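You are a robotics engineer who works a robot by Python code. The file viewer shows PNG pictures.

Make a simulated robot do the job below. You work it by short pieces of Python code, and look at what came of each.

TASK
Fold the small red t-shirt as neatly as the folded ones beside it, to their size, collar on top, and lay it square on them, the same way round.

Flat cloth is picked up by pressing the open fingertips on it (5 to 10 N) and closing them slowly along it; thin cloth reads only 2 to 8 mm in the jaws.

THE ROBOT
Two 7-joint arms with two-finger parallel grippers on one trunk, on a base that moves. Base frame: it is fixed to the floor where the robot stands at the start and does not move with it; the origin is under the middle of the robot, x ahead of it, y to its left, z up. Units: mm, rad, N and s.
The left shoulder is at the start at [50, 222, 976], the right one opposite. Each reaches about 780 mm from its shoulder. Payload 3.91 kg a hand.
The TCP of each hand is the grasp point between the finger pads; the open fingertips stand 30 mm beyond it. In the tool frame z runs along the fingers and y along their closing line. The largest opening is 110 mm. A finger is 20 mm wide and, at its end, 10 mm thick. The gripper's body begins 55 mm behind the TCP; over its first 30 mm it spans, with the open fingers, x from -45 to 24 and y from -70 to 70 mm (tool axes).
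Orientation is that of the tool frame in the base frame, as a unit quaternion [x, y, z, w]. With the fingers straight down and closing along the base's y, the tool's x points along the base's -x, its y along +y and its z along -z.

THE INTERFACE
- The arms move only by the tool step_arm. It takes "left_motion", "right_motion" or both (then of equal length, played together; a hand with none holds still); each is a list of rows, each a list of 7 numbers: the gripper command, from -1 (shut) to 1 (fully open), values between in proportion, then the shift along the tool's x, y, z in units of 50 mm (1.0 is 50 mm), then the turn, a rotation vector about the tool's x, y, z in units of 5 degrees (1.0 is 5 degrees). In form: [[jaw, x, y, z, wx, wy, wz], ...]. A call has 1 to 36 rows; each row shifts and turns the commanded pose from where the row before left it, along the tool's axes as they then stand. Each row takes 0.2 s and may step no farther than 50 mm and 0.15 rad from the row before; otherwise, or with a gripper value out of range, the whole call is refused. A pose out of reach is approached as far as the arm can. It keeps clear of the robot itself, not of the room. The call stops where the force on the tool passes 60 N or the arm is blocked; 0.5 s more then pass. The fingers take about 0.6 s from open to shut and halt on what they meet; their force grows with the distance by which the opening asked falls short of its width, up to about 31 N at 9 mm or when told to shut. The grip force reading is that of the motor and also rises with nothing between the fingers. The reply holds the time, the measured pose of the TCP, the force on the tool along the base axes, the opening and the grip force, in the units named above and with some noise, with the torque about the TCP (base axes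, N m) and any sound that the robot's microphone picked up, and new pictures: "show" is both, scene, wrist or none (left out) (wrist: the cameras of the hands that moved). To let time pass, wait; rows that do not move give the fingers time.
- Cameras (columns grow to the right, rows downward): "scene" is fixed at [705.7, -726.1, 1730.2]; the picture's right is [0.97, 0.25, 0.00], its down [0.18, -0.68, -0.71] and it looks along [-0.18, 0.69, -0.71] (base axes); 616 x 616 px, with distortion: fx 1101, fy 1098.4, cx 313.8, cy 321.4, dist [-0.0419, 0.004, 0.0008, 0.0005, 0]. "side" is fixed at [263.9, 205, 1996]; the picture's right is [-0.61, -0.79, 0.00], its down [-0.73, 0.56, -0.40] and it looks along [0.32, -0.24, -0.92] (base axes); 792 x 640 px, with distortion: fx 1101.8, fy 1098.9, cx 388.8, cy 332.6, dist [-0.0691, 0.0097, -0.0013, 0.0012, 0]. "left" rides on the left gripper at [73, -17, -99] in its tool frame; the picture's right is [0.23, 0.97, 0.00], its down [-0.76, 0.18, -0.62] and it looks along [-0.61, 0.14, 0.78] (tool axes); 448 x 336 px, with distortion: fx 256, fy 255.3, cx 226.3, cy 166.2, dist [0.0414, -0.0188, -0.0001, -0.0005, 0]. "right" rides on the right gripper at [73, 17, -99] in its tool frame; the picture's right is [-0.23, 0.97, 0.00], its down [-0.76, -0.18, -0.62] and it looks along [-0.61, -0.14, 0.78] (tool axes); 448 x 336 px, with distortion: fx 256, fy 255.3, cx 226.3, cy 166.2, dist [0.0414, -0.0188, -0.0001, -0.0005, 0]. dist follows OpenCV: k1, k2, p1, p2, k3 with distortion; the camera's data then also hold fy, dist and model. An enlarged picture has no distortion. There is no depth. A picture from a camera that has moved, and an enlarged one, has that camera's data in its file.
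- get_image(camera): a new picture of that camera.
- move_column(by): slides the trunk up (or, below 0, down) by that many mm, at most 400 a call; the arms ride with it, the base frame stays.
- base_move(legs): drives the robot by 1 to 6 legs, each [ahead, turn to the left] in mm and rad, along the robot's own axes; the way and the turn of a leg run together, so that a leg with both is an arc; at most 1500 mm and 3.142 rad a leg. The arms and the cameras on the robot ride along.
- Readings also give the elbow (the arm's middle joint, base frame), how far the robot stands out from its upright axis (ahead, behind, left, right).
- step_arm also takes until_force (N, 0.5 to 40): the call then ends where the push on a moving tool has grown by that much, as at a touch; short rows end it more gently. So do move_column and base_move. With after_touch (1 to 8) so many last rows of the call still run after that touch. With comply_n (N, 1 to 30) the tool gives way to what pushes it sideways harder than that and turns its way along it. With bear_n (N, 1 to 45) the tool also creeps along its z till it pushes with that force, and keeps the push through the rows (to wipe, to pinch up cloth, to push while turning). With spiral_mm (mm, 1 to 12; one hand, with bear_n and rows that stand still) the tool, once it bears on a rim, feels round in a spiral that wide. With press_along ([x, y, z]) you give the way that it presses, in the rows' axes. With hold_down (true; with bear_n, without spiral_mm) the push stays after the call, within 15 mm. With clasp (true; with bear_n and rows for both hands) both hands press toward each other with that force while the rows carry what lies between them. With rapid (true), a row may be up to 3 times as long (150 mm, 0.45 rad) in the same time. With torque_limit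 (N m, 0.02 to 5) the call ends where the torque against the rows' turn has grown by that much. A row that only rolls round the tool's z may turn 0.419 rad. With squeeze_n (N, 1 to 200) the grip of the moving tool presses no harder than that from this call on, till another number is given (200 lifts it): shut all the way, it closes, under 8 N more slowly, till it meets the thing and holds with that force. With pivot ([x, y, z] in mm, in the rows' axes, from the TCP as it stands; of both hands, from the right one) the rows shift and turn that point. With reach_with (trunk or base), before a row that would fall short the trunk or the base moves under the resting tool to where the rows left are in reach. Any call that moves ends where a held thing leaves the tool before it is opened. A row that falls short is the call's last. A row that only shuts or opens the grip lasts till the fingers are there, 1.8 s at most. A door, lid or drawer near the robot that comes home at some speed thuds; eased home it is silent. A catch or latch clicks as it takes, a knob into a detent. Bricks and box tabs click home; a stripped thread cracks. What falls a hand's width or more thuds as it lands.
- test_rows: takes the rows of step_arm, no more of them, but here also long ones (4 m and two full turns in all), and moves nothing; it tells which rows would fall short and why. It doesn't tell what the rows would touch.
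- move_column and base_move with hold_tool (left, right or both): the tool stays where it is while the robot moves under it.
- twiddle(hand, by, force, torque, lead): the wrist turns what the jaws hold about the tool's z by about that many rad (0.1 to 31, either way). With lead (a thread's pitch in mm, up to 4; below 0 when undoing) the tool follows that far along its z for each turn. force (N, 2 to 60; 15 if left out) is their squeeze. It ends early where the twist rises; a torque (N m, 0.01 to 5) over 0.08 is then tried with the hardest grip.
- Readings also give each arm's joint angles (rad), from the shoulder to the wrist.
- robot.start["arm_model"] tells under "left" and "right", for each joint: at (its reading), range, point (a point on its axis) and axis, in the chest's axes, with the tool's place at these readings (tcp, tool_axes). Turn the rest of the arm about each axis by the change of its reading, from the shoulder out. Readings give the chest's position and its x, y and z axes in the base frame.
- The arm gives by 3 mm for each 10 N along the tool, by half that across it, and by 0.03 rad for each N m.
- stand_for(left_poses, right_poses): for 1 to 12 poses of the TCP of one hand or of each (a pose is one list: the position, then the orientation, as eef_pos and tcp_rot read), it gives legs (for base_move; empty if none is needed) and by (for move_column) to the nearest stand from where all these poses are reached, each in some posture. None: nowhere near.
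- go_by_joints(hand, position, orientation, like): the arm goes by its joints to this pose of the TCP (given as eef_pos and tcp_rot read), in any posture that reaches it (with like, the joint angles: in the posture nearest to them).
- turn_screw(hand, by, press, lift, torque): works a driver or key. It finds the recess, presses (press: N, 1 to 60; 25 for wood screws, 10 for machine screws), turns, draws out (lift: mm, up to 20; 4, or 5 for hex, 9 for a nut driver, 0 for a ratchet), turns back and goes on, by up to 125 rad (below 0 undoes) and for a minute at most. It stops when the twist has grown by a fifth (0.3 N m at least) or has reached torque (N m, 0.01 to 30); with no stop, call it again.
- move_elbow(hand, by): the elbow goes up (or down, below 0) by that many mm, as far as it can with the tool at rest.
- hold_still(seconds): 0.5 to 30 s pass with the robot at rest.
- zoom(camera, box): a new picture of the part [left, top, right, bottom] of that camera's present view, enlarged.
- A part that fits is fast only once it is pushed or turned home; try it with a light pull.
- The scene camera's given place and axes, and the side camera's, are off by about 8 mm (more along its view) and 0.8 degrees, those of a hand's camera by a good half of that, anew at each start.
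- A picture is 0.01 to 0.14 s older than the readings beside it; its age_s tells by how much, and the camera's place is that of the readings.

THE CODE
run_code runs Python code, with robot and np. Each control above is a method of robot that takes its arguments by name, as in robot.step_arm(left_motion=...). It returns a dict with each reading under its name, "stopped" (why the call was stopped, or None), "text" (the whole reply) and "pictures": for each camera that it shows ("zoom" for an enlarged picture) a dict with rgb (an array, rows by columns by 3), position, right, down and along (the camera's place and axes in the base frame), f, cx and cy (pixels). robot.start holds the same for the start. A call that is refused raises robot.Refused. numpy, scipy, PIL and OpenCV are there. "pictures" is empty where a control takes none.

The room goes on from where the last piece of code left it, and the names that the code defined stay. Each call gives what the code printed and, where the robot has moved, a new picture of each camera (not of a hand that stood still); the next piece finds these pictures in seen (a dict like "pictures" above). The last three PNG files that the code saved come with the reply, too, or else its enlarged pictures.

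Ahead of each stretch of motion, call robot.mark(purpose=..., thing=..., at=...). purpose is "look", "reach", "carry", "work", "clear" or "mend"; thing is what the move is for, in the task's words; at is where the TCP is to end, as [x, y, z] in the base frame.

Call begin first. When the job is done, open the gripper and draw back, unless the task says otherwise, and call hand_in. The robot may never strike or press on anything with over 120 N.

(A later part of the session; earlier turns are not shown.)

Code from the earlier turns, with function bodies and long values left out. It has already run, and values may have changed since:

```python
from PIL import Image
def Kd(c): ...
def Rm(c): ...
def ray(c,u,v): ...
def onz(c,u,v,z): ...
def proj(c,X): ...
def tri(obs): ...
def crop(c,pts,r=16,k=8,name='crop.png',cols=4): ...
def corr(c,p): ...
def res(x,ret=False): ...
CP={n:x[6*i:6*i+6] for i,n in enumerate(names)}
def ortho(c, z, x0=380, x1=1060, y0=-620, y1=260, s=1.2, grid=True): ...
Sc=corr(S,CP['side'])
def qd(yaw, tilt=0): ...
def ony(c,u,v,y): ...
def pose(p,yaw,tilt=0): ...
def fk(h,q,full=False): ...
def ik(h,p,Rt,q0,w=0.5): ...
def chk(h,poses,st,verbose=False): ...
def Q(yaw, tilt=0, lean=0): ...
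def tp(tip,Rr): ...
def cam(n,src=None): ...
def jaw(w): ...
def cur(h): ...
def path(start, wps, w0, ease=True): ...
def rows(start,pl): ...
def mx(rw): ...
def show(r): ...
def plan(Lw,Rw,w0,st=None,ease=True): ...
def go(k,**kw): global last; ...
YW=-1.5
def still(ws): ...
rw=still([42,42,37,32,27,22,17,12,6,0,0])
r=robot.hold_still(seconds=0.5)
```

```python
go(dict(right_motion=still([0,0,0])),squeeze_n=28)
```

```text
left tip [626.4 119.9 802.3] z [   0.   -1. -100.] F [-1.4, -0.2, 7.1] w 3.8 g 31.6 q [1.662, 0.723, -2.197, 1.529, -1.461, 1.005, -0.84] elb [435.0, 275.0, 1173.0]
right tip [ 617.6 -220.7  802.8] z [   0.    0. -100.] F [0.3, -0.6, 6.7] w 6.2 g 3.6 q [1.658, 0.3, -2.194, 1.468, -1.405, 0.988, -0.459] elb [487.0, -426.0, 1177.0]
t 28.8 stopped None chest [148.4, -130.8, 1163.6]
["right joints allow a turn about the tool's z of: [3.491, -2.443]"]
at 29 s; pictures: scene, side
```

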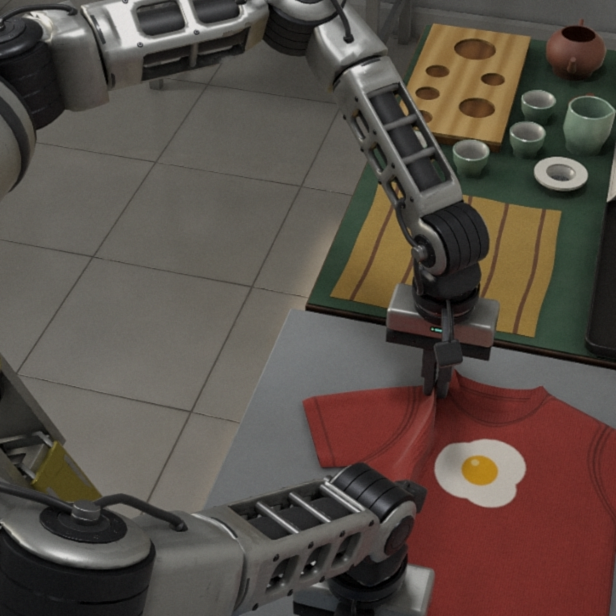

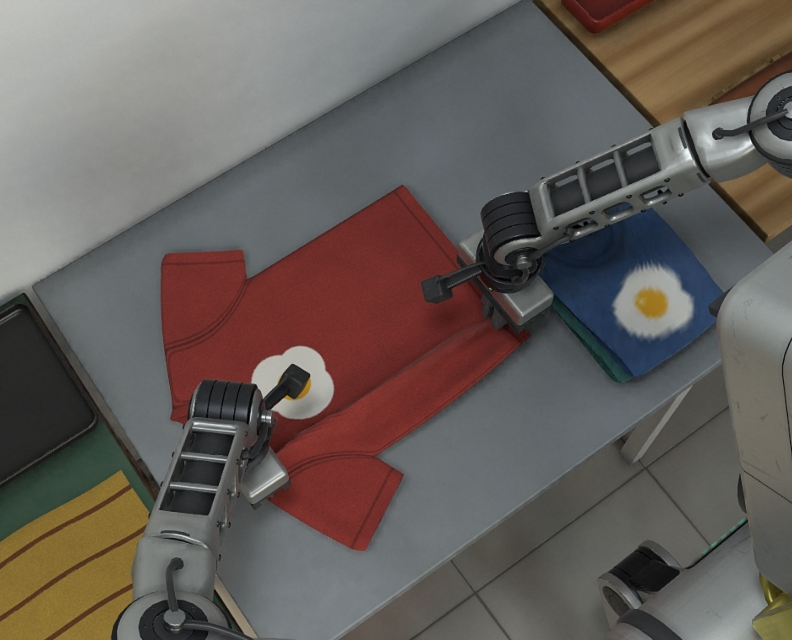

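```python
robot.mark(purpose='mend',thing='small red t-shirt (weak pinch at the hem)',at=[617.6,-220.7,832.8])
go(dict(right_motion=still([13,0,0])),squeeze_n=200)
```

```text
left tip [626.4 120.  802.3] z [   0.   -0. -100.] F [-1.7, 0.0, 7.5] w 3.8 g 30.8 q [1.662, 0.723, -2.197, 1.529, -1.461, 1.005, -0.84] elb [435.0, 275.0, 1173.0]
right tip [ 617.9 -220.5  803.3] z [   0.    0. -100.] F [0.1, -0.1, 3.2] w 5.3 g 5.5 q [1.66, 0.3, -2.194, 1.471, -1.407, 0.986, -0.457] elb [487.0, -427.0, 1178.0]
t 35.2 stopped None chest [148.6, -130.8, 1163.6]
["right joints allow a turn about the tool's z of: [3.491, -2.443]"]
at 35 s; pictures: scene, side
```

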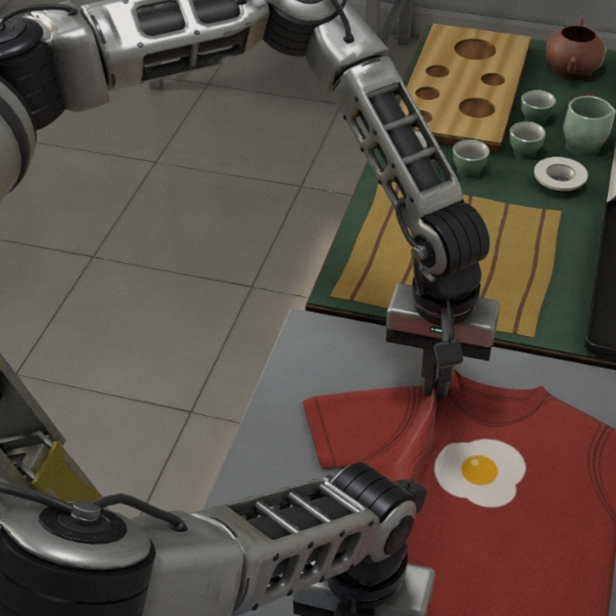

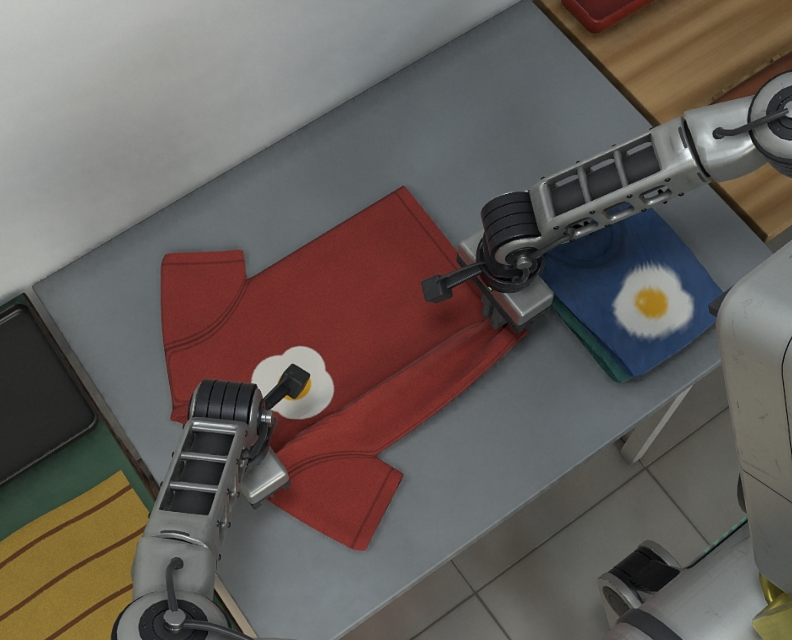

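```python
T=800
robot.mark(purpose='work',thing='small red t-shirt (fold the near side under)',at=[632,121,885])
k=plan([(6,[632,121,T+55],Q(90+YW),0)],[(6,[624,-221.5,T+55],Q(-90+YW),0)],0)
go(k)
```

```text
left tip [631.  121.5 851.6] z [  -0.    0. -100.] F [1.5, -1.3, -0.4] w 3.7 g 30.7 q [1.761, 0.756, -2.161, 1.574, -1.421, 1.119, -0.85] elb [427.0, 283.0, 1196.0]
right tip [ 622.9 -222.2  851. ] z [  -0.    0. -100.] F [-0.1, 0.8, -0.1] w 5.2 g 5.3 q [1.747, 0.337, -2.143, 1.51, -1.344, 1.079, -0.478] elb [482.0, -437.0, 1203.0]
t 36.9 stopped None chest [149.4, -130.5, 1163.6]
["left joints allow a turn about the tool's z of: [2.094, -3.84]", "right joints allow a turn about the tool's z of: [3.665, -2.443]"]
at 37 s; pictures: scene, right, left, side
```

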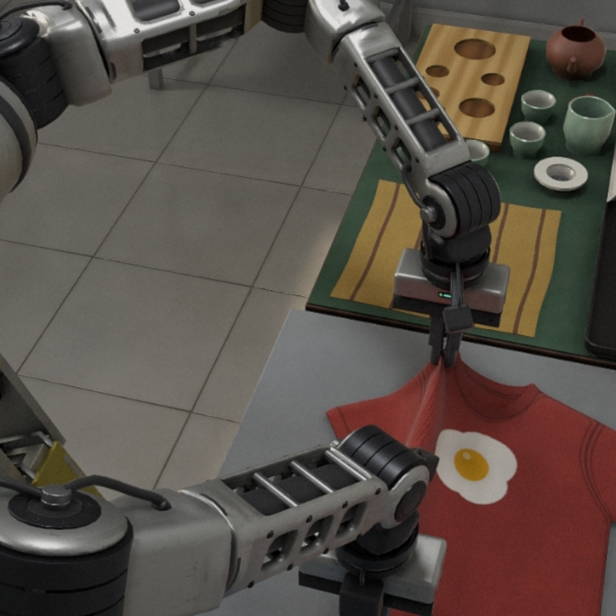

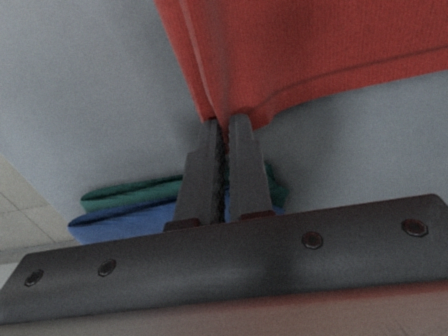

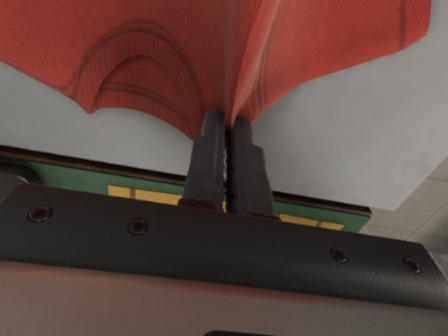

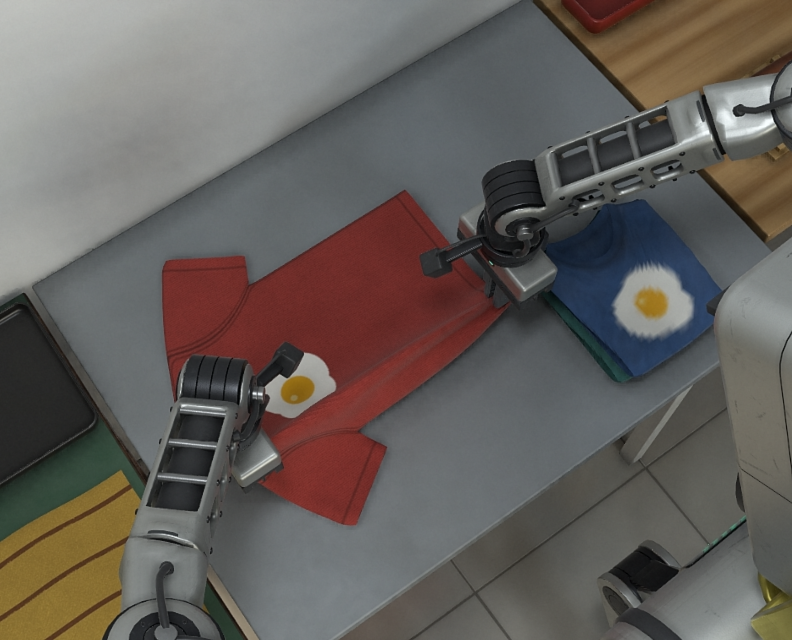

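```python
robot.mark(purpose='work',thing='small red t-shirt (fold the near side under)',at=[682,121.5,992])
k=plan([(4,[645,121.5,T+112],Q(90+YW),0),(9,[682,121.5,T+162],Q(90+YW),0)],[(4,[637,-222.2,T+112],Q(-90+YW),0),(9,[674,-222.2,T+162],Q(-90+YW),0)],0)
go(k)
```

```text
left tip [682.2 121.2 961.9] z [  -0.    0. -100.] F [-1.6, -0.8, -1.5] w 3.7 g 31.0 q [1.902, 0.665, -2.063, 1.342, -1.25, 1.368, -1.014] elb [436.0, 261.0, 1235.0]
right tip [ 674.5 -221.9  961.8] z [  -0.   -1. -100.] F [0.4, -0.2, 0.8] w 5.2 g 5.7 q [1.869, 0.297, -2.009, 1.276, -1.19, 1.342, -0.681] elb [478.0, -423.0, 1241.0]
t 39.2 stopped None chest [149.4, -130.6, 1164.0]
["left joints allow a turn about the tool's z of: [1.92, -4.189]", "right joints allow a turn about the tool's z of: [3.84, -2.269]"]
at 39 s; pictures: scene, right, left, side
```

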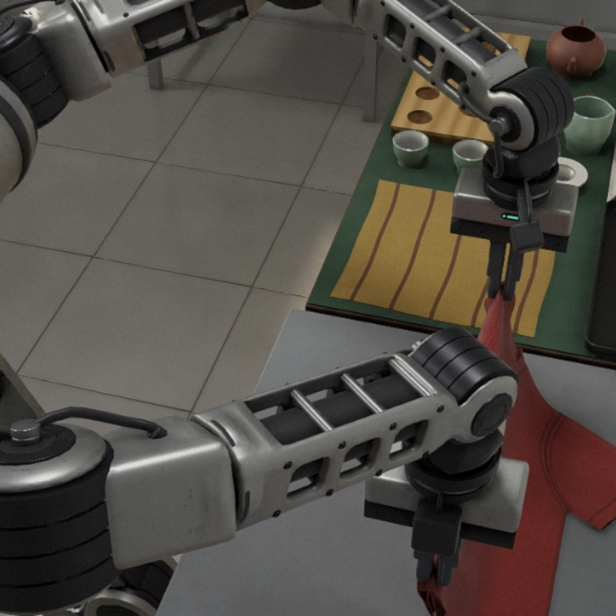

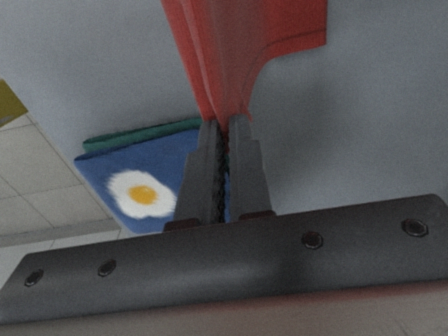

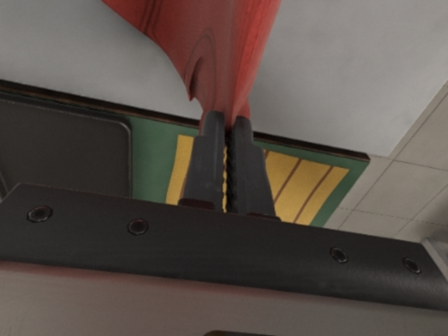

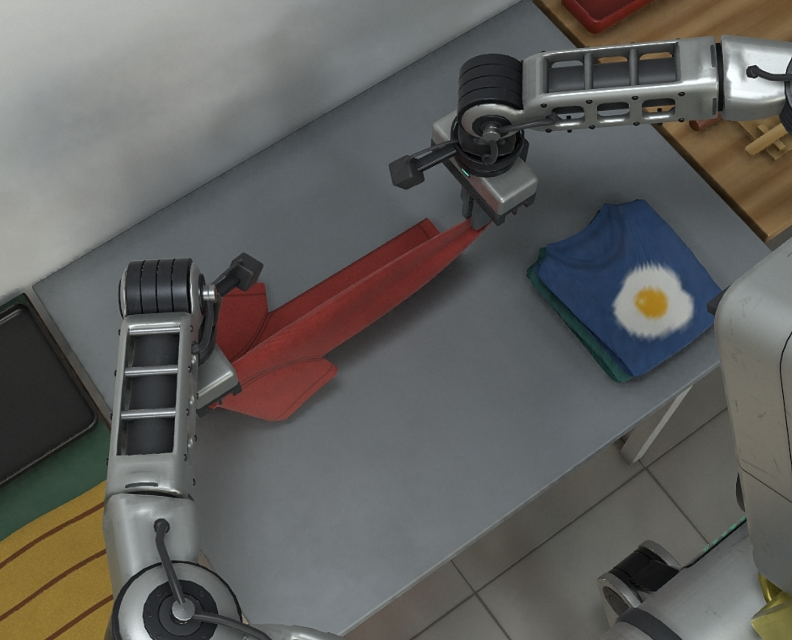

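```python
zz=corr(robot.zoom(camera='side',box=[180,190,510,456])['pictures']['zoom'],CP['side'])
robot.zoom(camera='scene',box=[340,440,516,616])
Sn=cam('side')
for uv in [(281,421),(337,373)]:
    print([onz(Sn,*uv,z) for z in (805,820,840,860,880)])
```

```text
[array([664. ,  59.5, 805. ]), array([659. ,  61.3, 820. ]), array([652.3,  63.8, 840. ]), array([645.6,  66.2, 860. ]), array([638.8,  68.6, 880. ])]
[array([673.4, -26.4, 805. ]), array([668.2, -23.5, 820. ]), array([661.3, -19.6, 840. ]), array([654.5, -15.7, 860. ]), array([647.6, -11.9, 880. ])]
at 40 s; pictures: 058_zoom.png, 059_zoom.png
```

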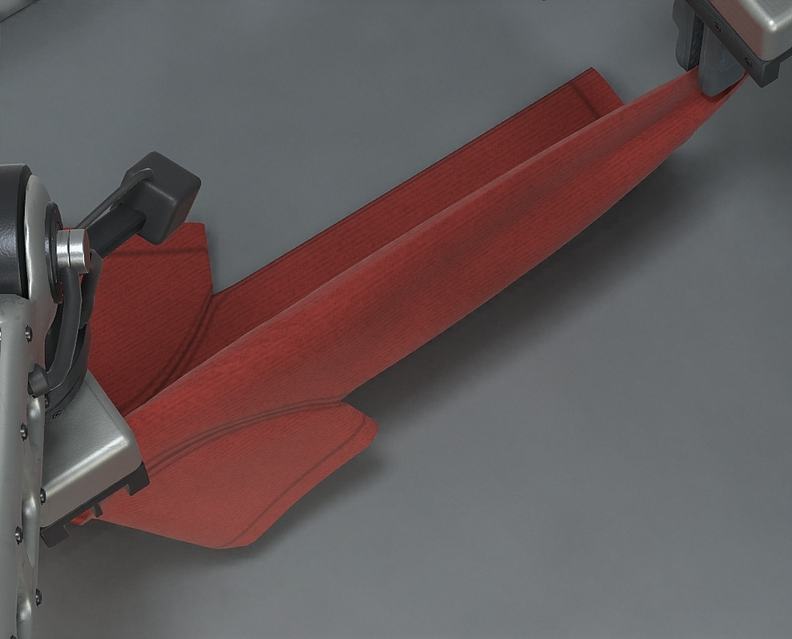

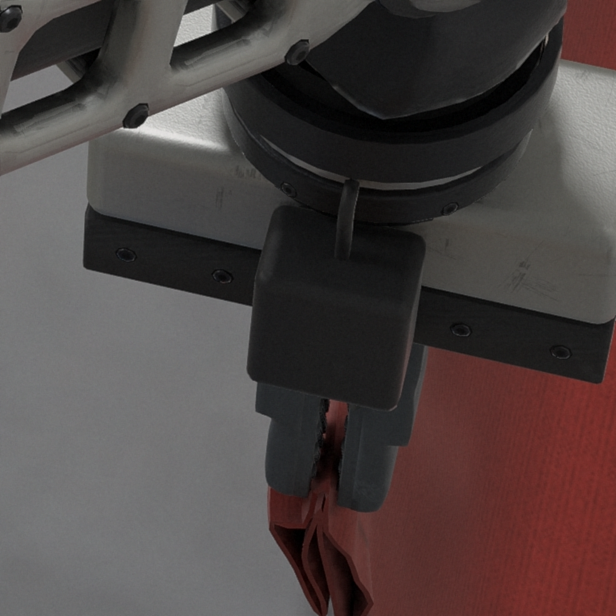

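```python
robot.mark(purpose='work',thing='small red t-shirt (fold the near side under)',at=[595,121.3,925])
k=plan([(3,[655,121.3,T+141],Q(90+YW,2),0),(8,[598,121.3,T+96],Q(90+YW,9),0)],[(3,[647,-222,T+141],Q(-90+YW,2),0),(8,[590,-222,T+96],Q(-90+YW,9),0)],0)
go(k)
```

```text
left tip [598.1 121.5 895.5] z [ 16.  -0. -99.] F [1.6, -1.3, -1.1] w 3.7 g 31.0 q [1.904, 0.944, -2.169, 1.92, -1.627, 1.105, -0.634] elb [382.0, 322.0, 1215.0]
right tip [ 589.4 -221.8  896.8] z [ 16.   0. -99.] F [1.4, 0.4, 0.4] w 5.2 g 5.7 q [1.932, 0.412, -2.182, 1.855, -1.52, 1.014, -0.178] elb [463.0, -458.0, 1253.0]
t 42.3 stopped None chest [149.4, -130.3, 1164.6]
["left joints allow a turn about the tool's z of: [2.269, -3.665]", "right joints allow a turn about the tool's z of: [3.316, -2.793]"]
at 42 s; pictures: scene, right, left, side
```

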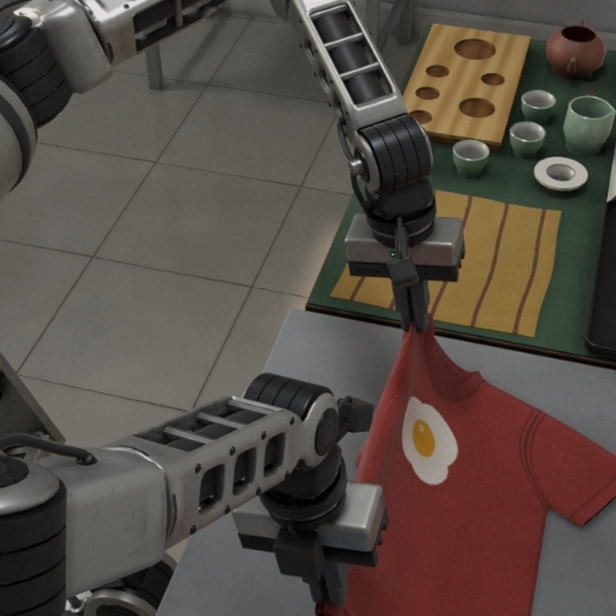

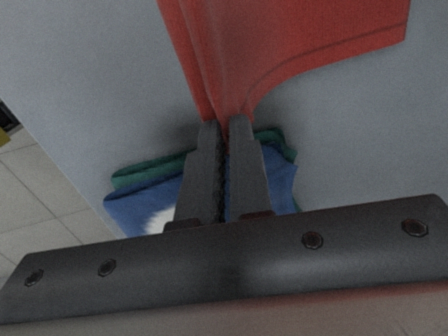

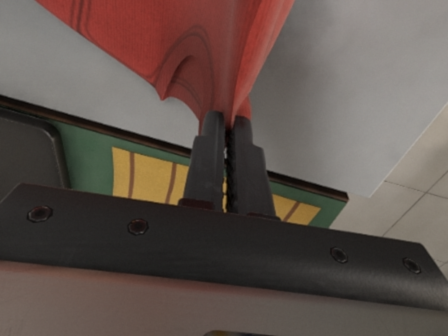

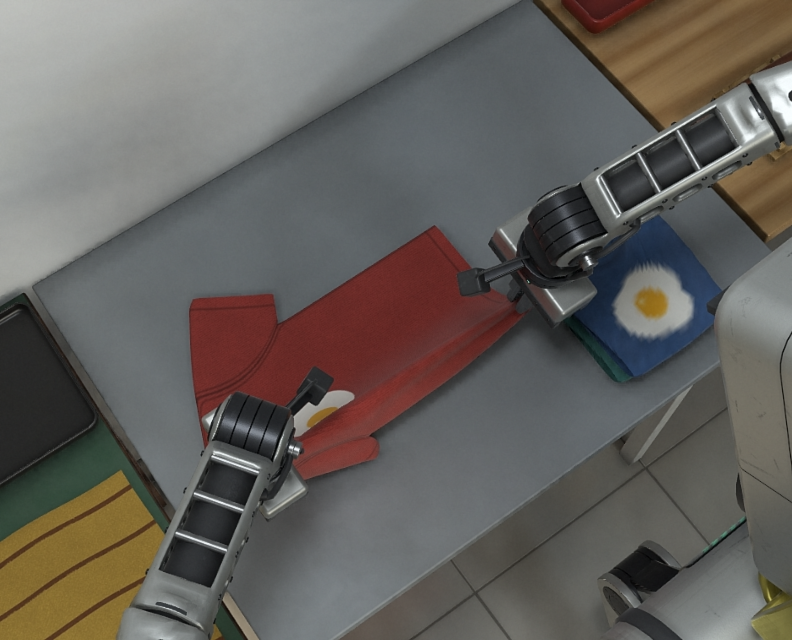

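```python
zz=corr(robot.zoom(camera='side',box=[270,380,420,501])['pictures']['zoom'],CP['side'])
Sn=cam('side')
for uv in [(378,455),(305,478),(372,436)]:
    print([onz(Sn,*uv,z) for z in (803,820,840,860)])
```

```text
[array([565.4,  -5.2, 803. ]), array([561.1,  -2.3, 820. ]), array([556. ,   1.2, 840. ]), array([551. ,   4.7, 860. ])]
[array([593. ,  76.4, 803. ]), array([588.3,  78.2, 820. ]), array([582.8,  80.3, 840. ]), array([577.2,  82.4, 860. ])]
[array([587.6, -13.3, 803. ]), array([583. , -10.2, 820. ]), array([577.5,  -6.6, 840. ]), array([572.1,  -2.9, 860. ])]
at 42 s; pictures: 062_zoom.png
```

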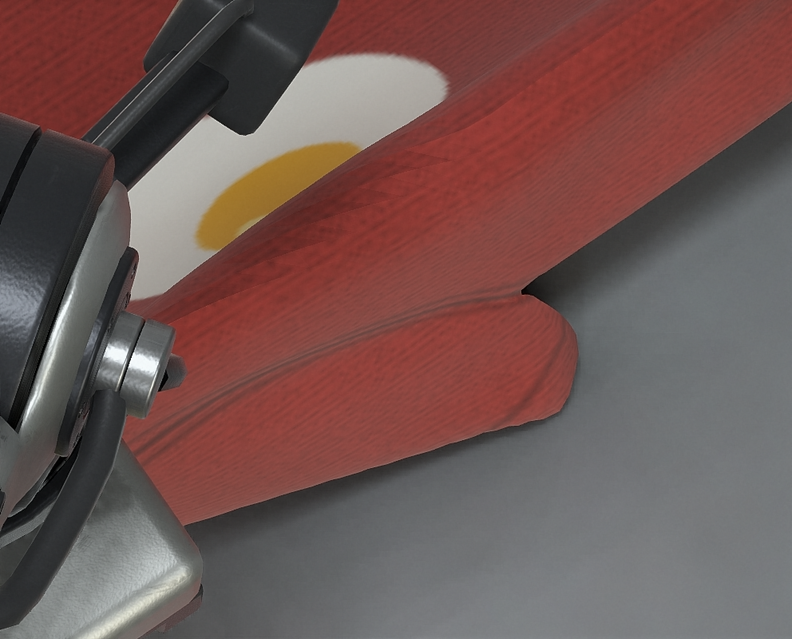

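```python
robot.mark(purpose='work',thing='small red t-shirt (fold the near side under)',at=[472,121.5,838])
k=plan([(5,[546,121.5,T+54],Q(90+YW,16),0),(11,[483,121.5,T+10],Q(90+YW,22),0)],[(5,[538,-222,T+54],Q(-90+YW,16),0),(11,[475,-222,T+10],Q(-90+YW,22),0)],0)
t_=robot.test_rows(**k)['text'];print(t_)
if 'every row' in t_: go(k)
```

```text
every row is in reach
left tip [483.3 121.3 810. ] z [ 38.   0. -93.] F [-0.2, 1.0, 1.1] w 3.7 g 30.6 q [1.463, 1.227, -2.157, 2.389, -2.56, 1.086, -0.108] elb [315.0, 366.0, 1141.0]
right tip [ 475.9 -221.6  809.9] z [ 37.   0. -93.] F [0.9, 0.3, 0.5] w 5.2 g 4.4 q [1.625, 0.386, -2.269, 2.288, -2.388, 1.227, 0.618] elb [480.0, -452.0, 1167.0]
t 45.1 stopped None chest [149.4, -130.6, 1164.5]
["left joints allow a turn about the tool's z of: [2.967, -3.316]", "right joints allow a turn about the tool's z of: [3.316, -4.014]"]
at 45 s; pictures: scene, right, left, side
```

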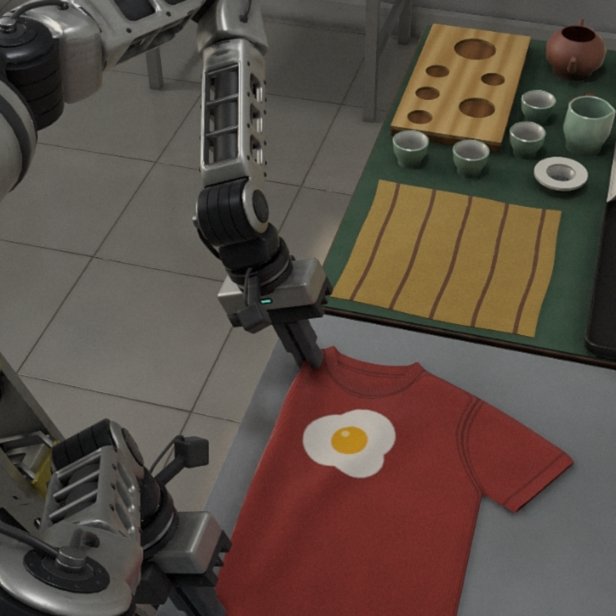

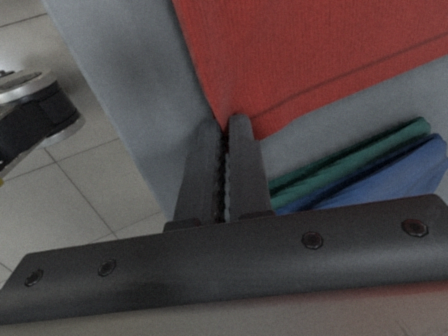

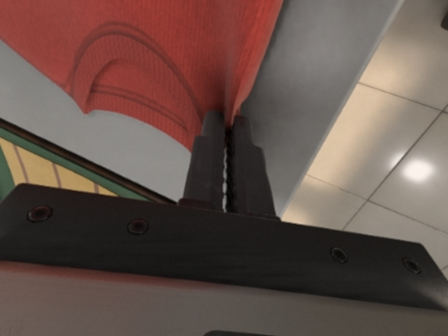

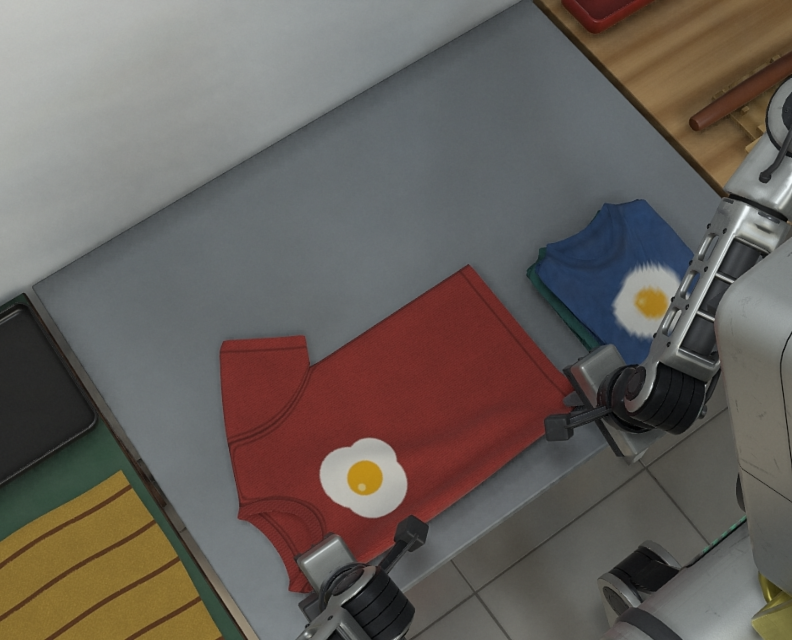

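```python
ZT=802
Image.fromarray(ortho(cam('side'),ZT,410,830,-300,220,2)).save('o1.png')
Sn=cam('side')
for n,uv in dict(hemF=(469.5,264.5),pitF=(310,366),colF=(238,516),yolk=(364.5,478),slo=(222,340),sli=(305,335.5)).items(): print(n,onz(Sn,*uv,ZT))
Cn=cam('scene')
for n,uv in dict(colF=(417,362),colN=(333,346),yolk=(349,440),pit=(483,495)).items(): print(n,onz(Cn,*uv,ZT))
for n,uv in dict(hemN=(541.7,353),hemF=(393,174),pitN=(384,463.3),pitF=(237,267.5),colF=(161.5,407),yolk=(286,373)).items(): print('start',n,onz(Sc,*uv,ZT))
```

```text
hemF [ 692.5 -239.   802. ]
pitF [700.6  -6.8 802. ]
colF [602.2 161.1 802. ]
yolk [553.1  22.8 802. ]
slo [790.4  57.3 802. ]
sli [735.9 -24.6 802. ]
colF [601.1 157.7 802. ]
colN [501.  158.4 802. ]
yolk [551.8  24.8 802. ]
pit [702.8 -11.8 802. ]
start hemN [ 550.1 -233.9  802. ]
start hemF [ 851.2 -242.1  802. ]
start pitN [553.7  -5.  802. ]
start pitF [859.7 -10.5 802. ]
start colF [762.1 160.2 802. ]
start yolk [710.2  20.7 802. ]
at 45 s; pictures: o1.png
```

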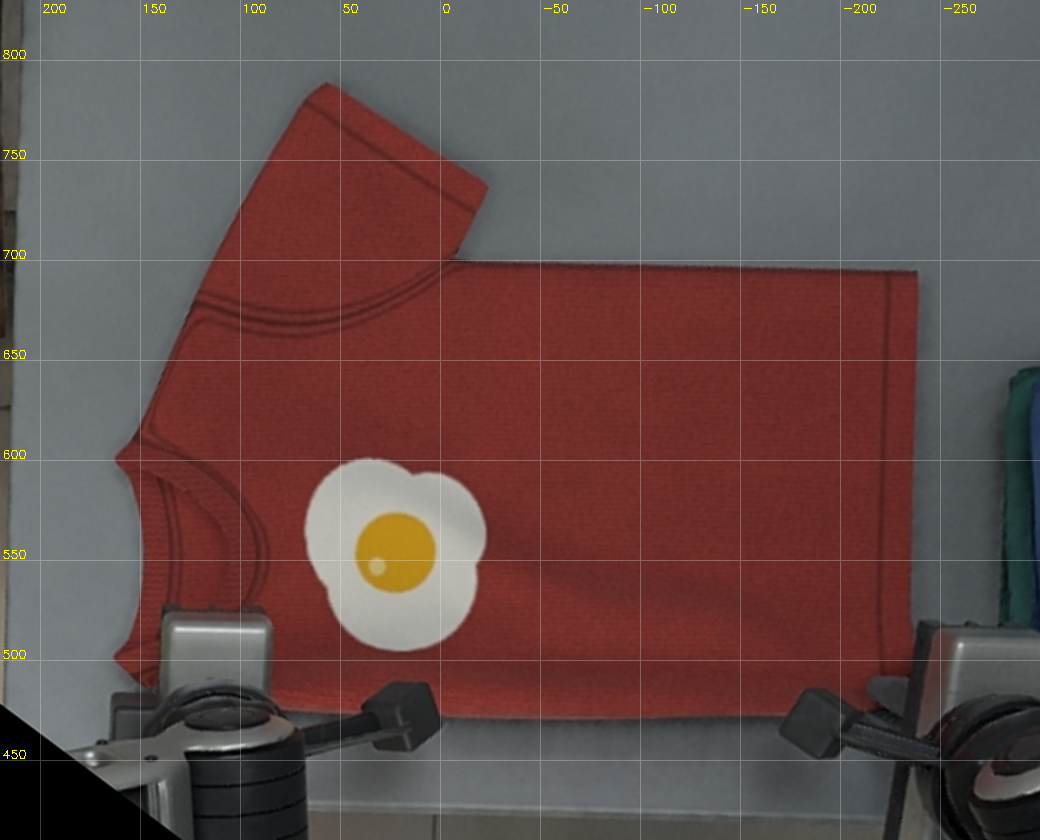

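```python
robot.mark(purpose='clear',thing='small red t-shirt (near crease)',at=[470,121.5,862])
k=plan([(1,[483,121.4,T+10.5],Q(90+YW,22),18),(2,[482,121.4,T+13],Q(90+YW,22),18),(5,[477,121.4,T+36],Q(90+YW,16),22)],
       [(1,[475.5,-221.7,T+10.5],Q(-90+YW,22),18),(2,[474.5,-221.7,T+13],Q(-90+YW,22),18),(5,[469.5,-221.7,T+36],Q(-90+YW,16),22)],0,ease=False)
t_=robot.test_rows(**k)['text'];print(t_)
if 'every row' in t_:
    go(k)
    robot.mark(purpose='reach',thing='small red t-shirt (far fold line, shoulder and hem)',at=[635.5,122,850])
    k=plan([(3,[510,121.5,T+52],Q(90+YW,10),32),(7,[612,122,T+42],Q(90+YW,1),42),(10,[635.5,122,T+20],Q(90+YW),42)],
           [(3,[502,-221.5,T+52],Q(-90+YW,10),32),(7,[604,-221,T+42],Q(-90+YW,1),42),(10,[627.5,-221,T+20],Q(-90+YW),42)],22)
    go(k)
```

```text
every row is in reach
left tip [476.8 121.6 835.6] z [ 28.  -0. -96.] F [0.0, -0.7, 0.4] w 20.6 g 0.1 q [1.567, 1.253, -2.108, 2.409, -2.283, 1.14, -0.25] elb [310.0, 369.0, 1154.0]
right tip [ 469.4 -222.2  835.4] z [ 28.  -0. -96.] F [0.6, -0.8, -0.2] w 22.2 g 0.1 q [1.712, 0.424, -2.204, 2.309, -2.171, 1.183, 0.503] elb [475.0, -462.0, 1192.0]
t 46.7 stopped None chest [149.5, -130.6, 1164.4]
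["left joints allow a turn about the tool's z of: [2.793, -3.316]", "right joints allow a turn about the tool's z of: [3.316, -3.84]"]
left tip [635.5 121.9 820.1] z [   0.   -0. -100.] F [-0.2, 0.9, -0.3] w 43.0 g 0.1 q [1.552, 0.78, -1.957, 1.517, -1.564, 1.166, -0.857] elb [425.0, 287.0, 1152.0]
right tip [ 626.9 -220.8  819.5] z [  -0.    0. -100.] F [-0.1, -0.5, 0.7] w 43.0 g 0.1 q [1.62, 0.339, -2.07, 1.445, -1.454, 1.101, -0.478] elb [485.0, -436.0, 1168.0]
t 49.1 stopped None chest [149.4, -130.5, 1164.0]
["left joints allow a turn about the tool's z of: [2.094, -3.84]", "right joints allow a turn about the tool's z of: [3.665, -2.443]"]
at 49 s; pictures: scene, right, left, side
```

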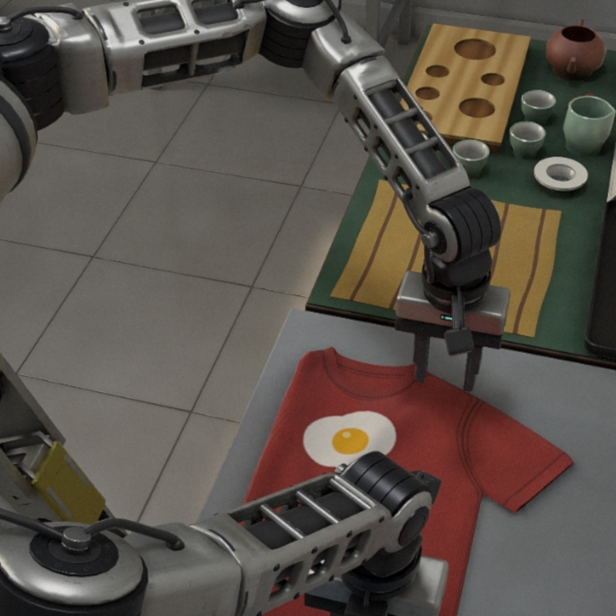

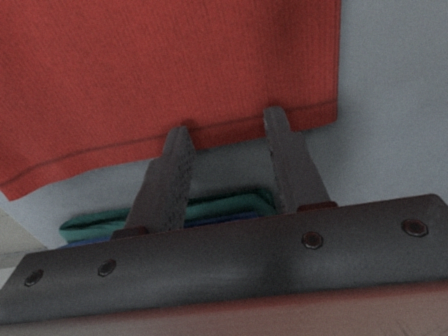

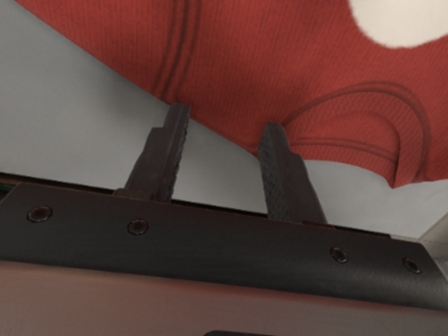

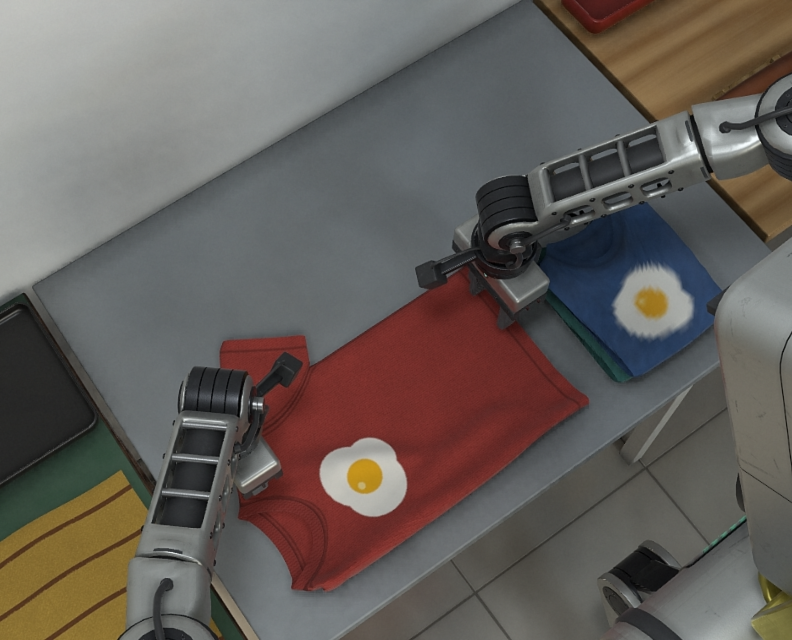

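```python
zz=corr(robot.zoom(camera='side',box=[240,320,600,611])['pictures']['zoom'],CP['side'])
Image.fromarray(ortho(zz,805,420,700,-280,200,2.2)).save('o1.png')
zc=robot.zoom(camera='scene',box=[230,320,450,540])['pictures']['zoom']
Image.fromarray(zc['rgb']).save('o2.png');Image.fromarray(zz['rgb']).save('o3.png')
```

```text
at 49 s; pictures: o1.png, o2.png, o3.png
```

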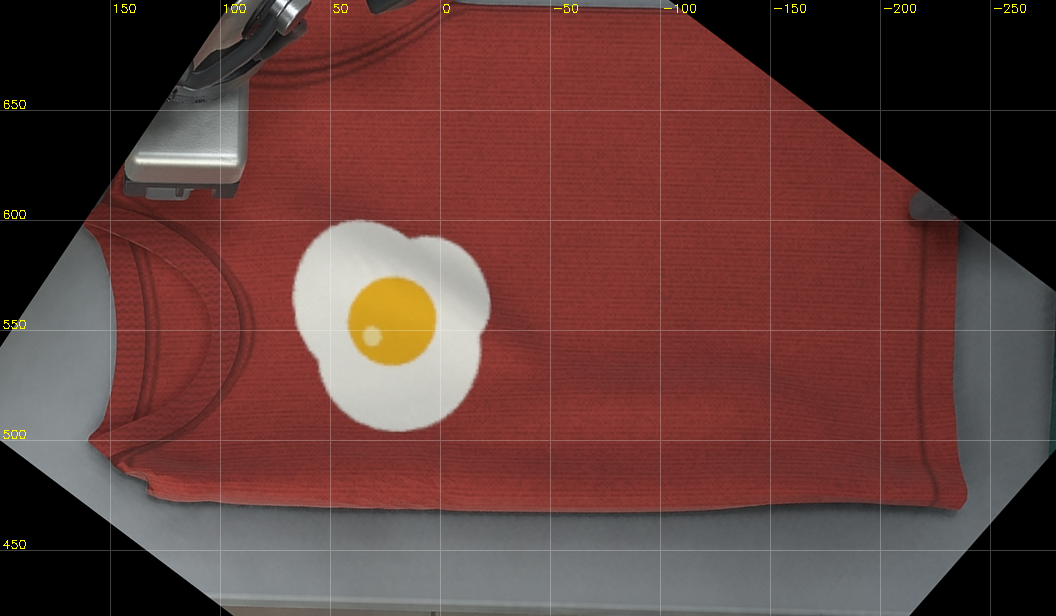

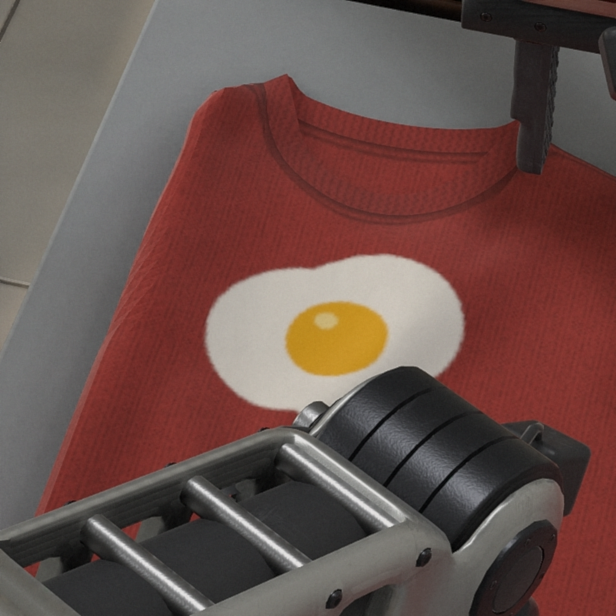

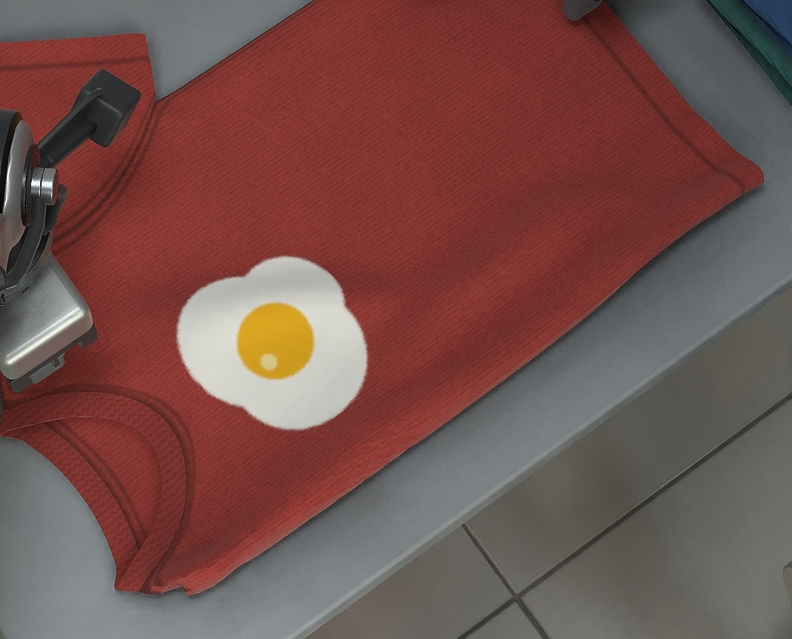

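```python
robot.mark(purpose='work',thing='small red t-shirt (pinch far fold line)',at=[641,118,832])
k=plan([(3,[641,118,T+9],Q(90-0.5),42)],[(3,[638,-222,T+9],Q(-90-0.5),42)],42)
go(k)
rw=still([42]*5+[36,29,22,15,0,0])
go(dict(left_motion=rw,right_motion=rw),bear_n=7)
```

```text
left tip [641.5 118.4 809. ] z [  -0.    0. -100.] F [0.2, 0.4, -0.4] w 43.0 g 0.0 q [1.557, 0.733, -2.0, 1.464, -1.532, 1.14, -0.853] elb [434.0, 276.0, 1150.0]
right tip [ 638.2 -222.2  809. ] z [  -0.    0. -100.] F [-0.5, -0.6, 0.1] w 43.0 g 0.2 q [1.59, 0.319, -2.063, 1.375, -1.447, 1.1, -0.55] elb [486.0, -431.0, 1158.0]
t 50.1 stopped None chest [149.4, -130.4, 1161.6]
["left joints allow a turn about the tool's z of: [2.094, -3.84]", "right joints allow a turn about the tool's z of: [3.665, -2.443]"]
left tip [641.1 117.5 802.4] z [  -0.   -0. -100.] F [-0.2, -0.3, 5.5] w 6.7 g 3.6 q [1.536, 0.73, -1.993, 1.452, -1.538, 1.126, -0.859] elb [434.0, 276.0, 1145.0]
right tip [ 638.4 -221.9  802.8] z [   0.    0. -100.] F [0.2, -0.5, 7.4] w 6.2 g 3.8 q [1.574, 0.314, -2.065, 1.361, -1.456, 1.091, -0.55] elb [487.0, -429.0, 1153.0]
t 58.1 stopped None chest [148.5, -130.6, 1161.6]
["left joints allow a turn about the tool's z of: [2.094, -3.84]", "right joints allow a turn about the tool's z of: [3.665, -2.443]"]
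at 58 s; pictures: scene, right, left, side
```

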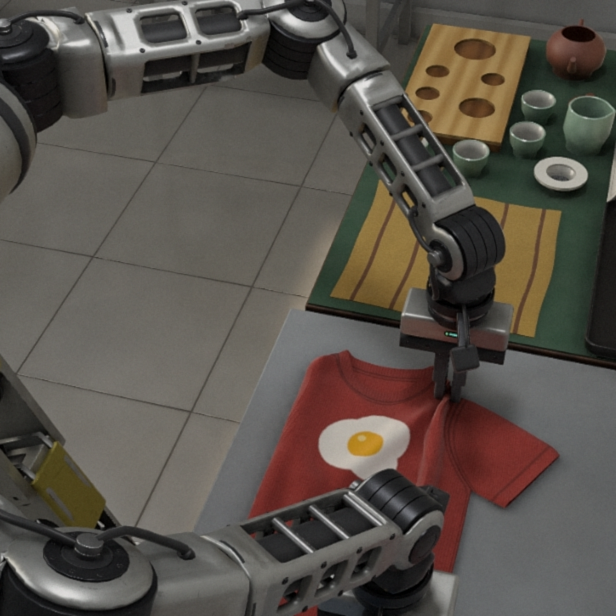

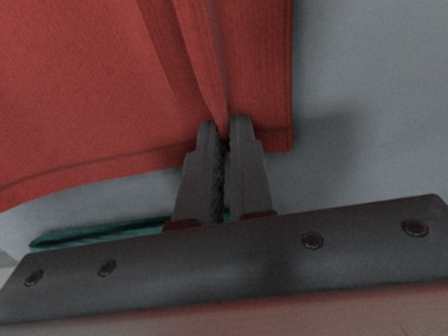

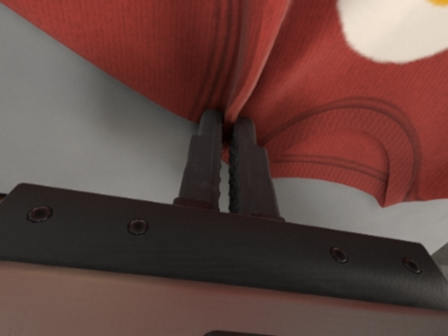

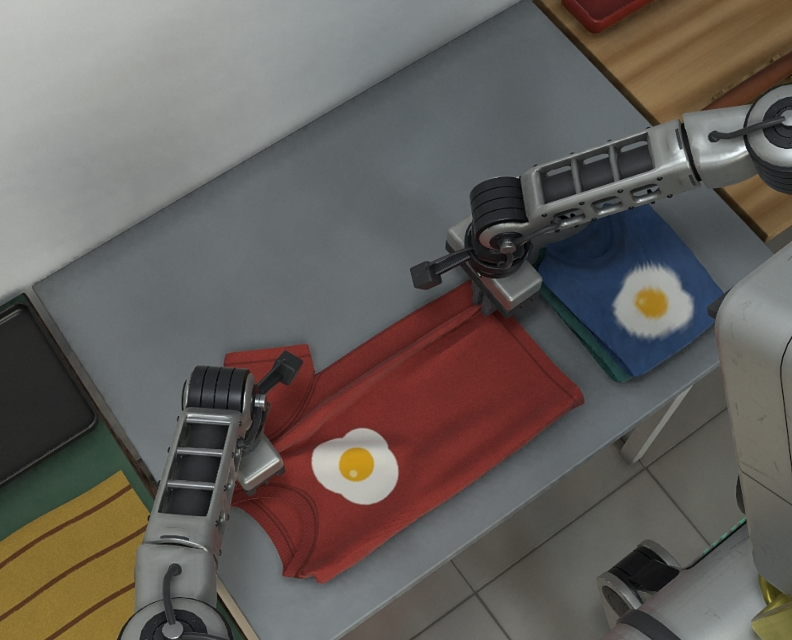

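```python
Image.fromarray(ortho(cam('side'),805,420,800,-280,200,2)).save('o1.png')
robot.mark(purpose='work',thing='small red t-shirt (fold the far side under)',at=[600,118,895])
k=plan([(2,[637,118,T+16],Q(90-0.5),0),(7,[600,118.5,T+66],Q(90-0.5),0)],[(2,[634,-222,T+16],Q(-90-0.5),0),(7,[597,-222.3,T+66],Q(-90-0.5),0)],0)
go(k)
```

```text
left tip [599.8 119.1 862.7] z [   0.   -0. -100.] F [-0.2, 0.7, 0.3] w 3.8 g 31.0 q [1.679, 0.885, -1.977, 1.744, -1.56, 1.241, -0.735] elb [403.0, 310.0, 1176.0]
right tip [ 596.4 -222.6  862.7] z [   0.   -0. -100.] F [0.0, -0.2, 0.2] w 3.6 g 31.3 q [1.726, 0.421, -2.039, 1.656, -1.454, 1.159, -0.393] elb [475.0, -459.0, 1196.0]
t 60.0 stopped None chest [149.4, -130.6, 1161.6]
["left joints allow a turn about the tool's z of: [2.269, -3.665]", "right joints allow a turn about the tool's z of: [3.491, -2.618]"]
at 60 s; pictures: scene, right, left, side, o1.png
```

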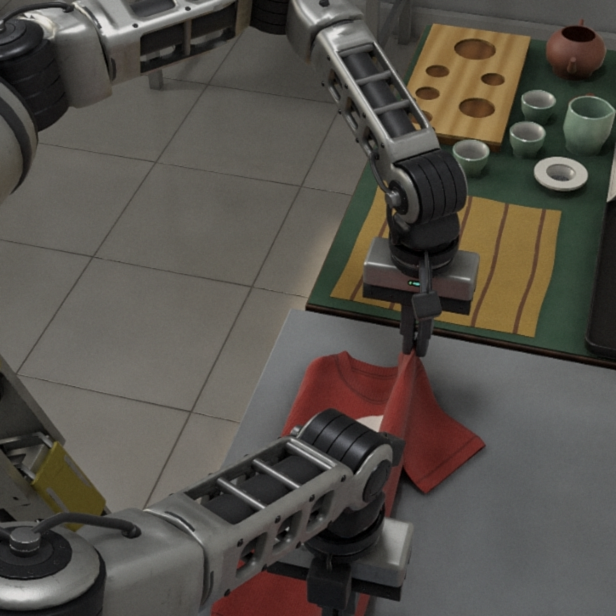

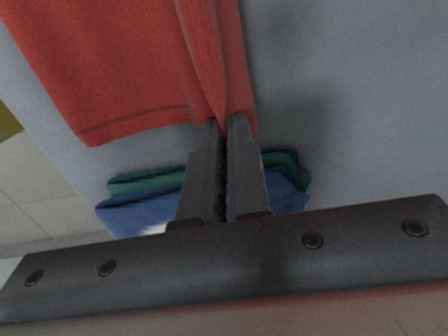

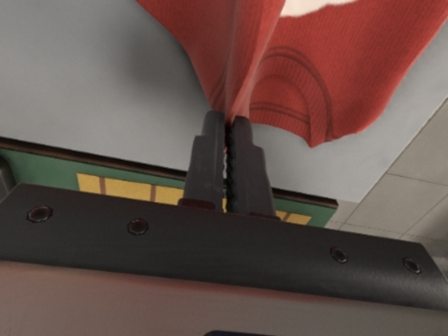

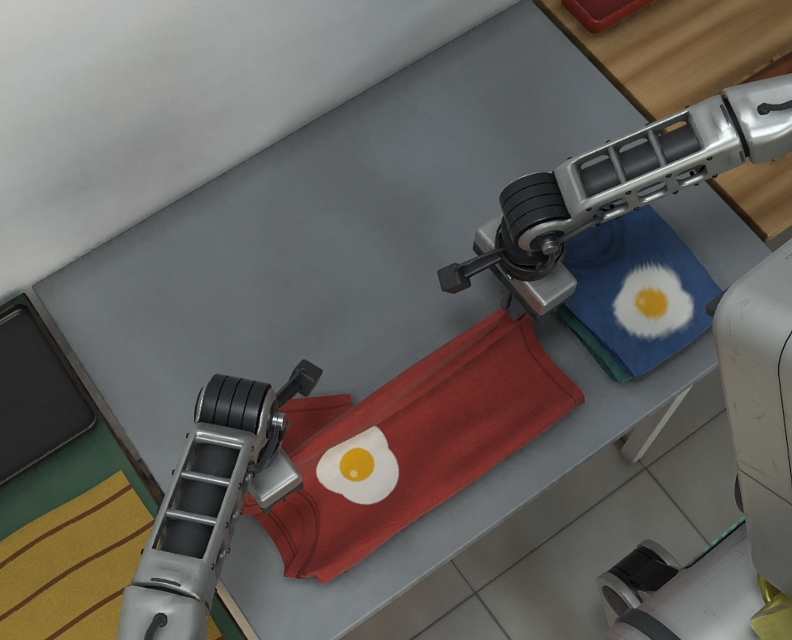

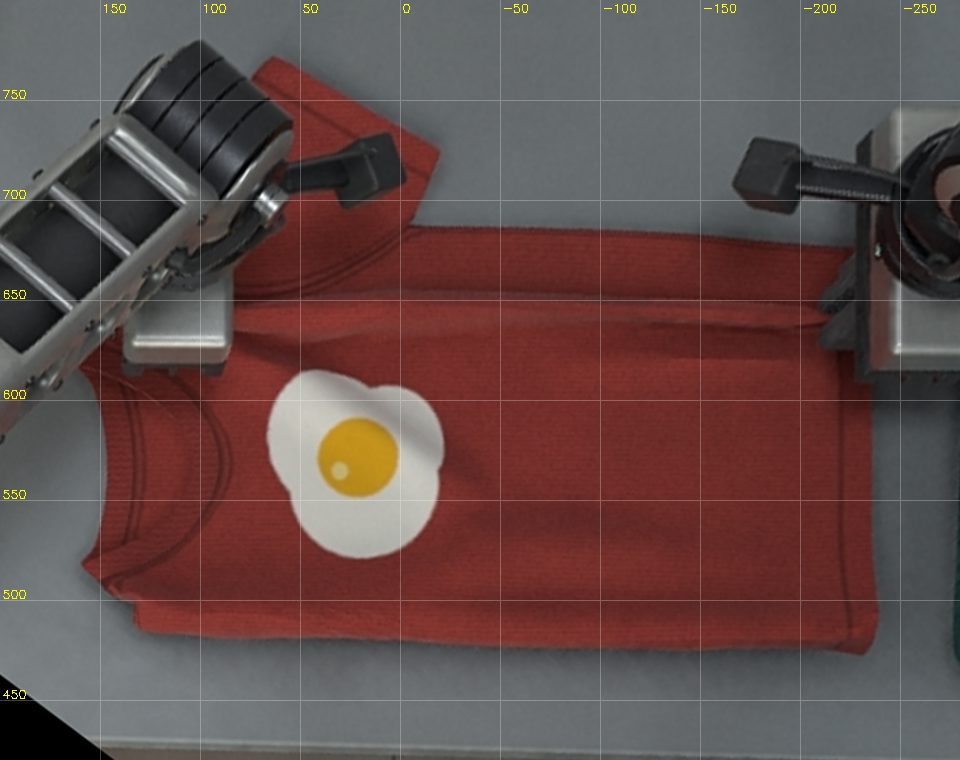

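```python
robot.mark(purpose='work',thing='small red t-shirt (fold the far side under)',at=[478,119,987])
k=plan([(5,[545,119.3,T+122],Q(90-0.5),0),(10,[480,119.3,T+156],Q(90-0.5),0)],[(5,[541,-222.8,T+122],Q(-90-0.5),0),(10,[476,-222.8,T+156],Q(-90-0.5),0)],0)
t_=robot.test_rows(**k)['text'];print(t_)
if 'every row' in t_: go(k)
```

```text
every row is in reach
left tip [480.3 118.  955.9] z [  -0.    1. -100.] F [0.2, -0.2, -0.5] w 3.8 g 30.6 q [1.915, 1.18, -1.908, 2.274, -1.482, 1.484, -0.501] elb [327.0, 359.0, 1202.0]
right tip [ 476.6 -222.9  956.7] z [  -0.    0. -100.] F [0.0, -0.6, -0.5] w 3.6 g 30.5 q [1.983, 0.56, -1.951, 2.175, -1.356, 1.255, -0.056] elb [441.0, -496.0, 1262.0]
t 62.6 stopped None chest [149.3, -130.5, 1163.8]
["left joints allow a turn about the tool's z of: [2.443, -3.491]", "right joints allow a turn about the tool's z of: [3.491, -2.967]"]
at 63 s; pictures: scene, right, left, side
```

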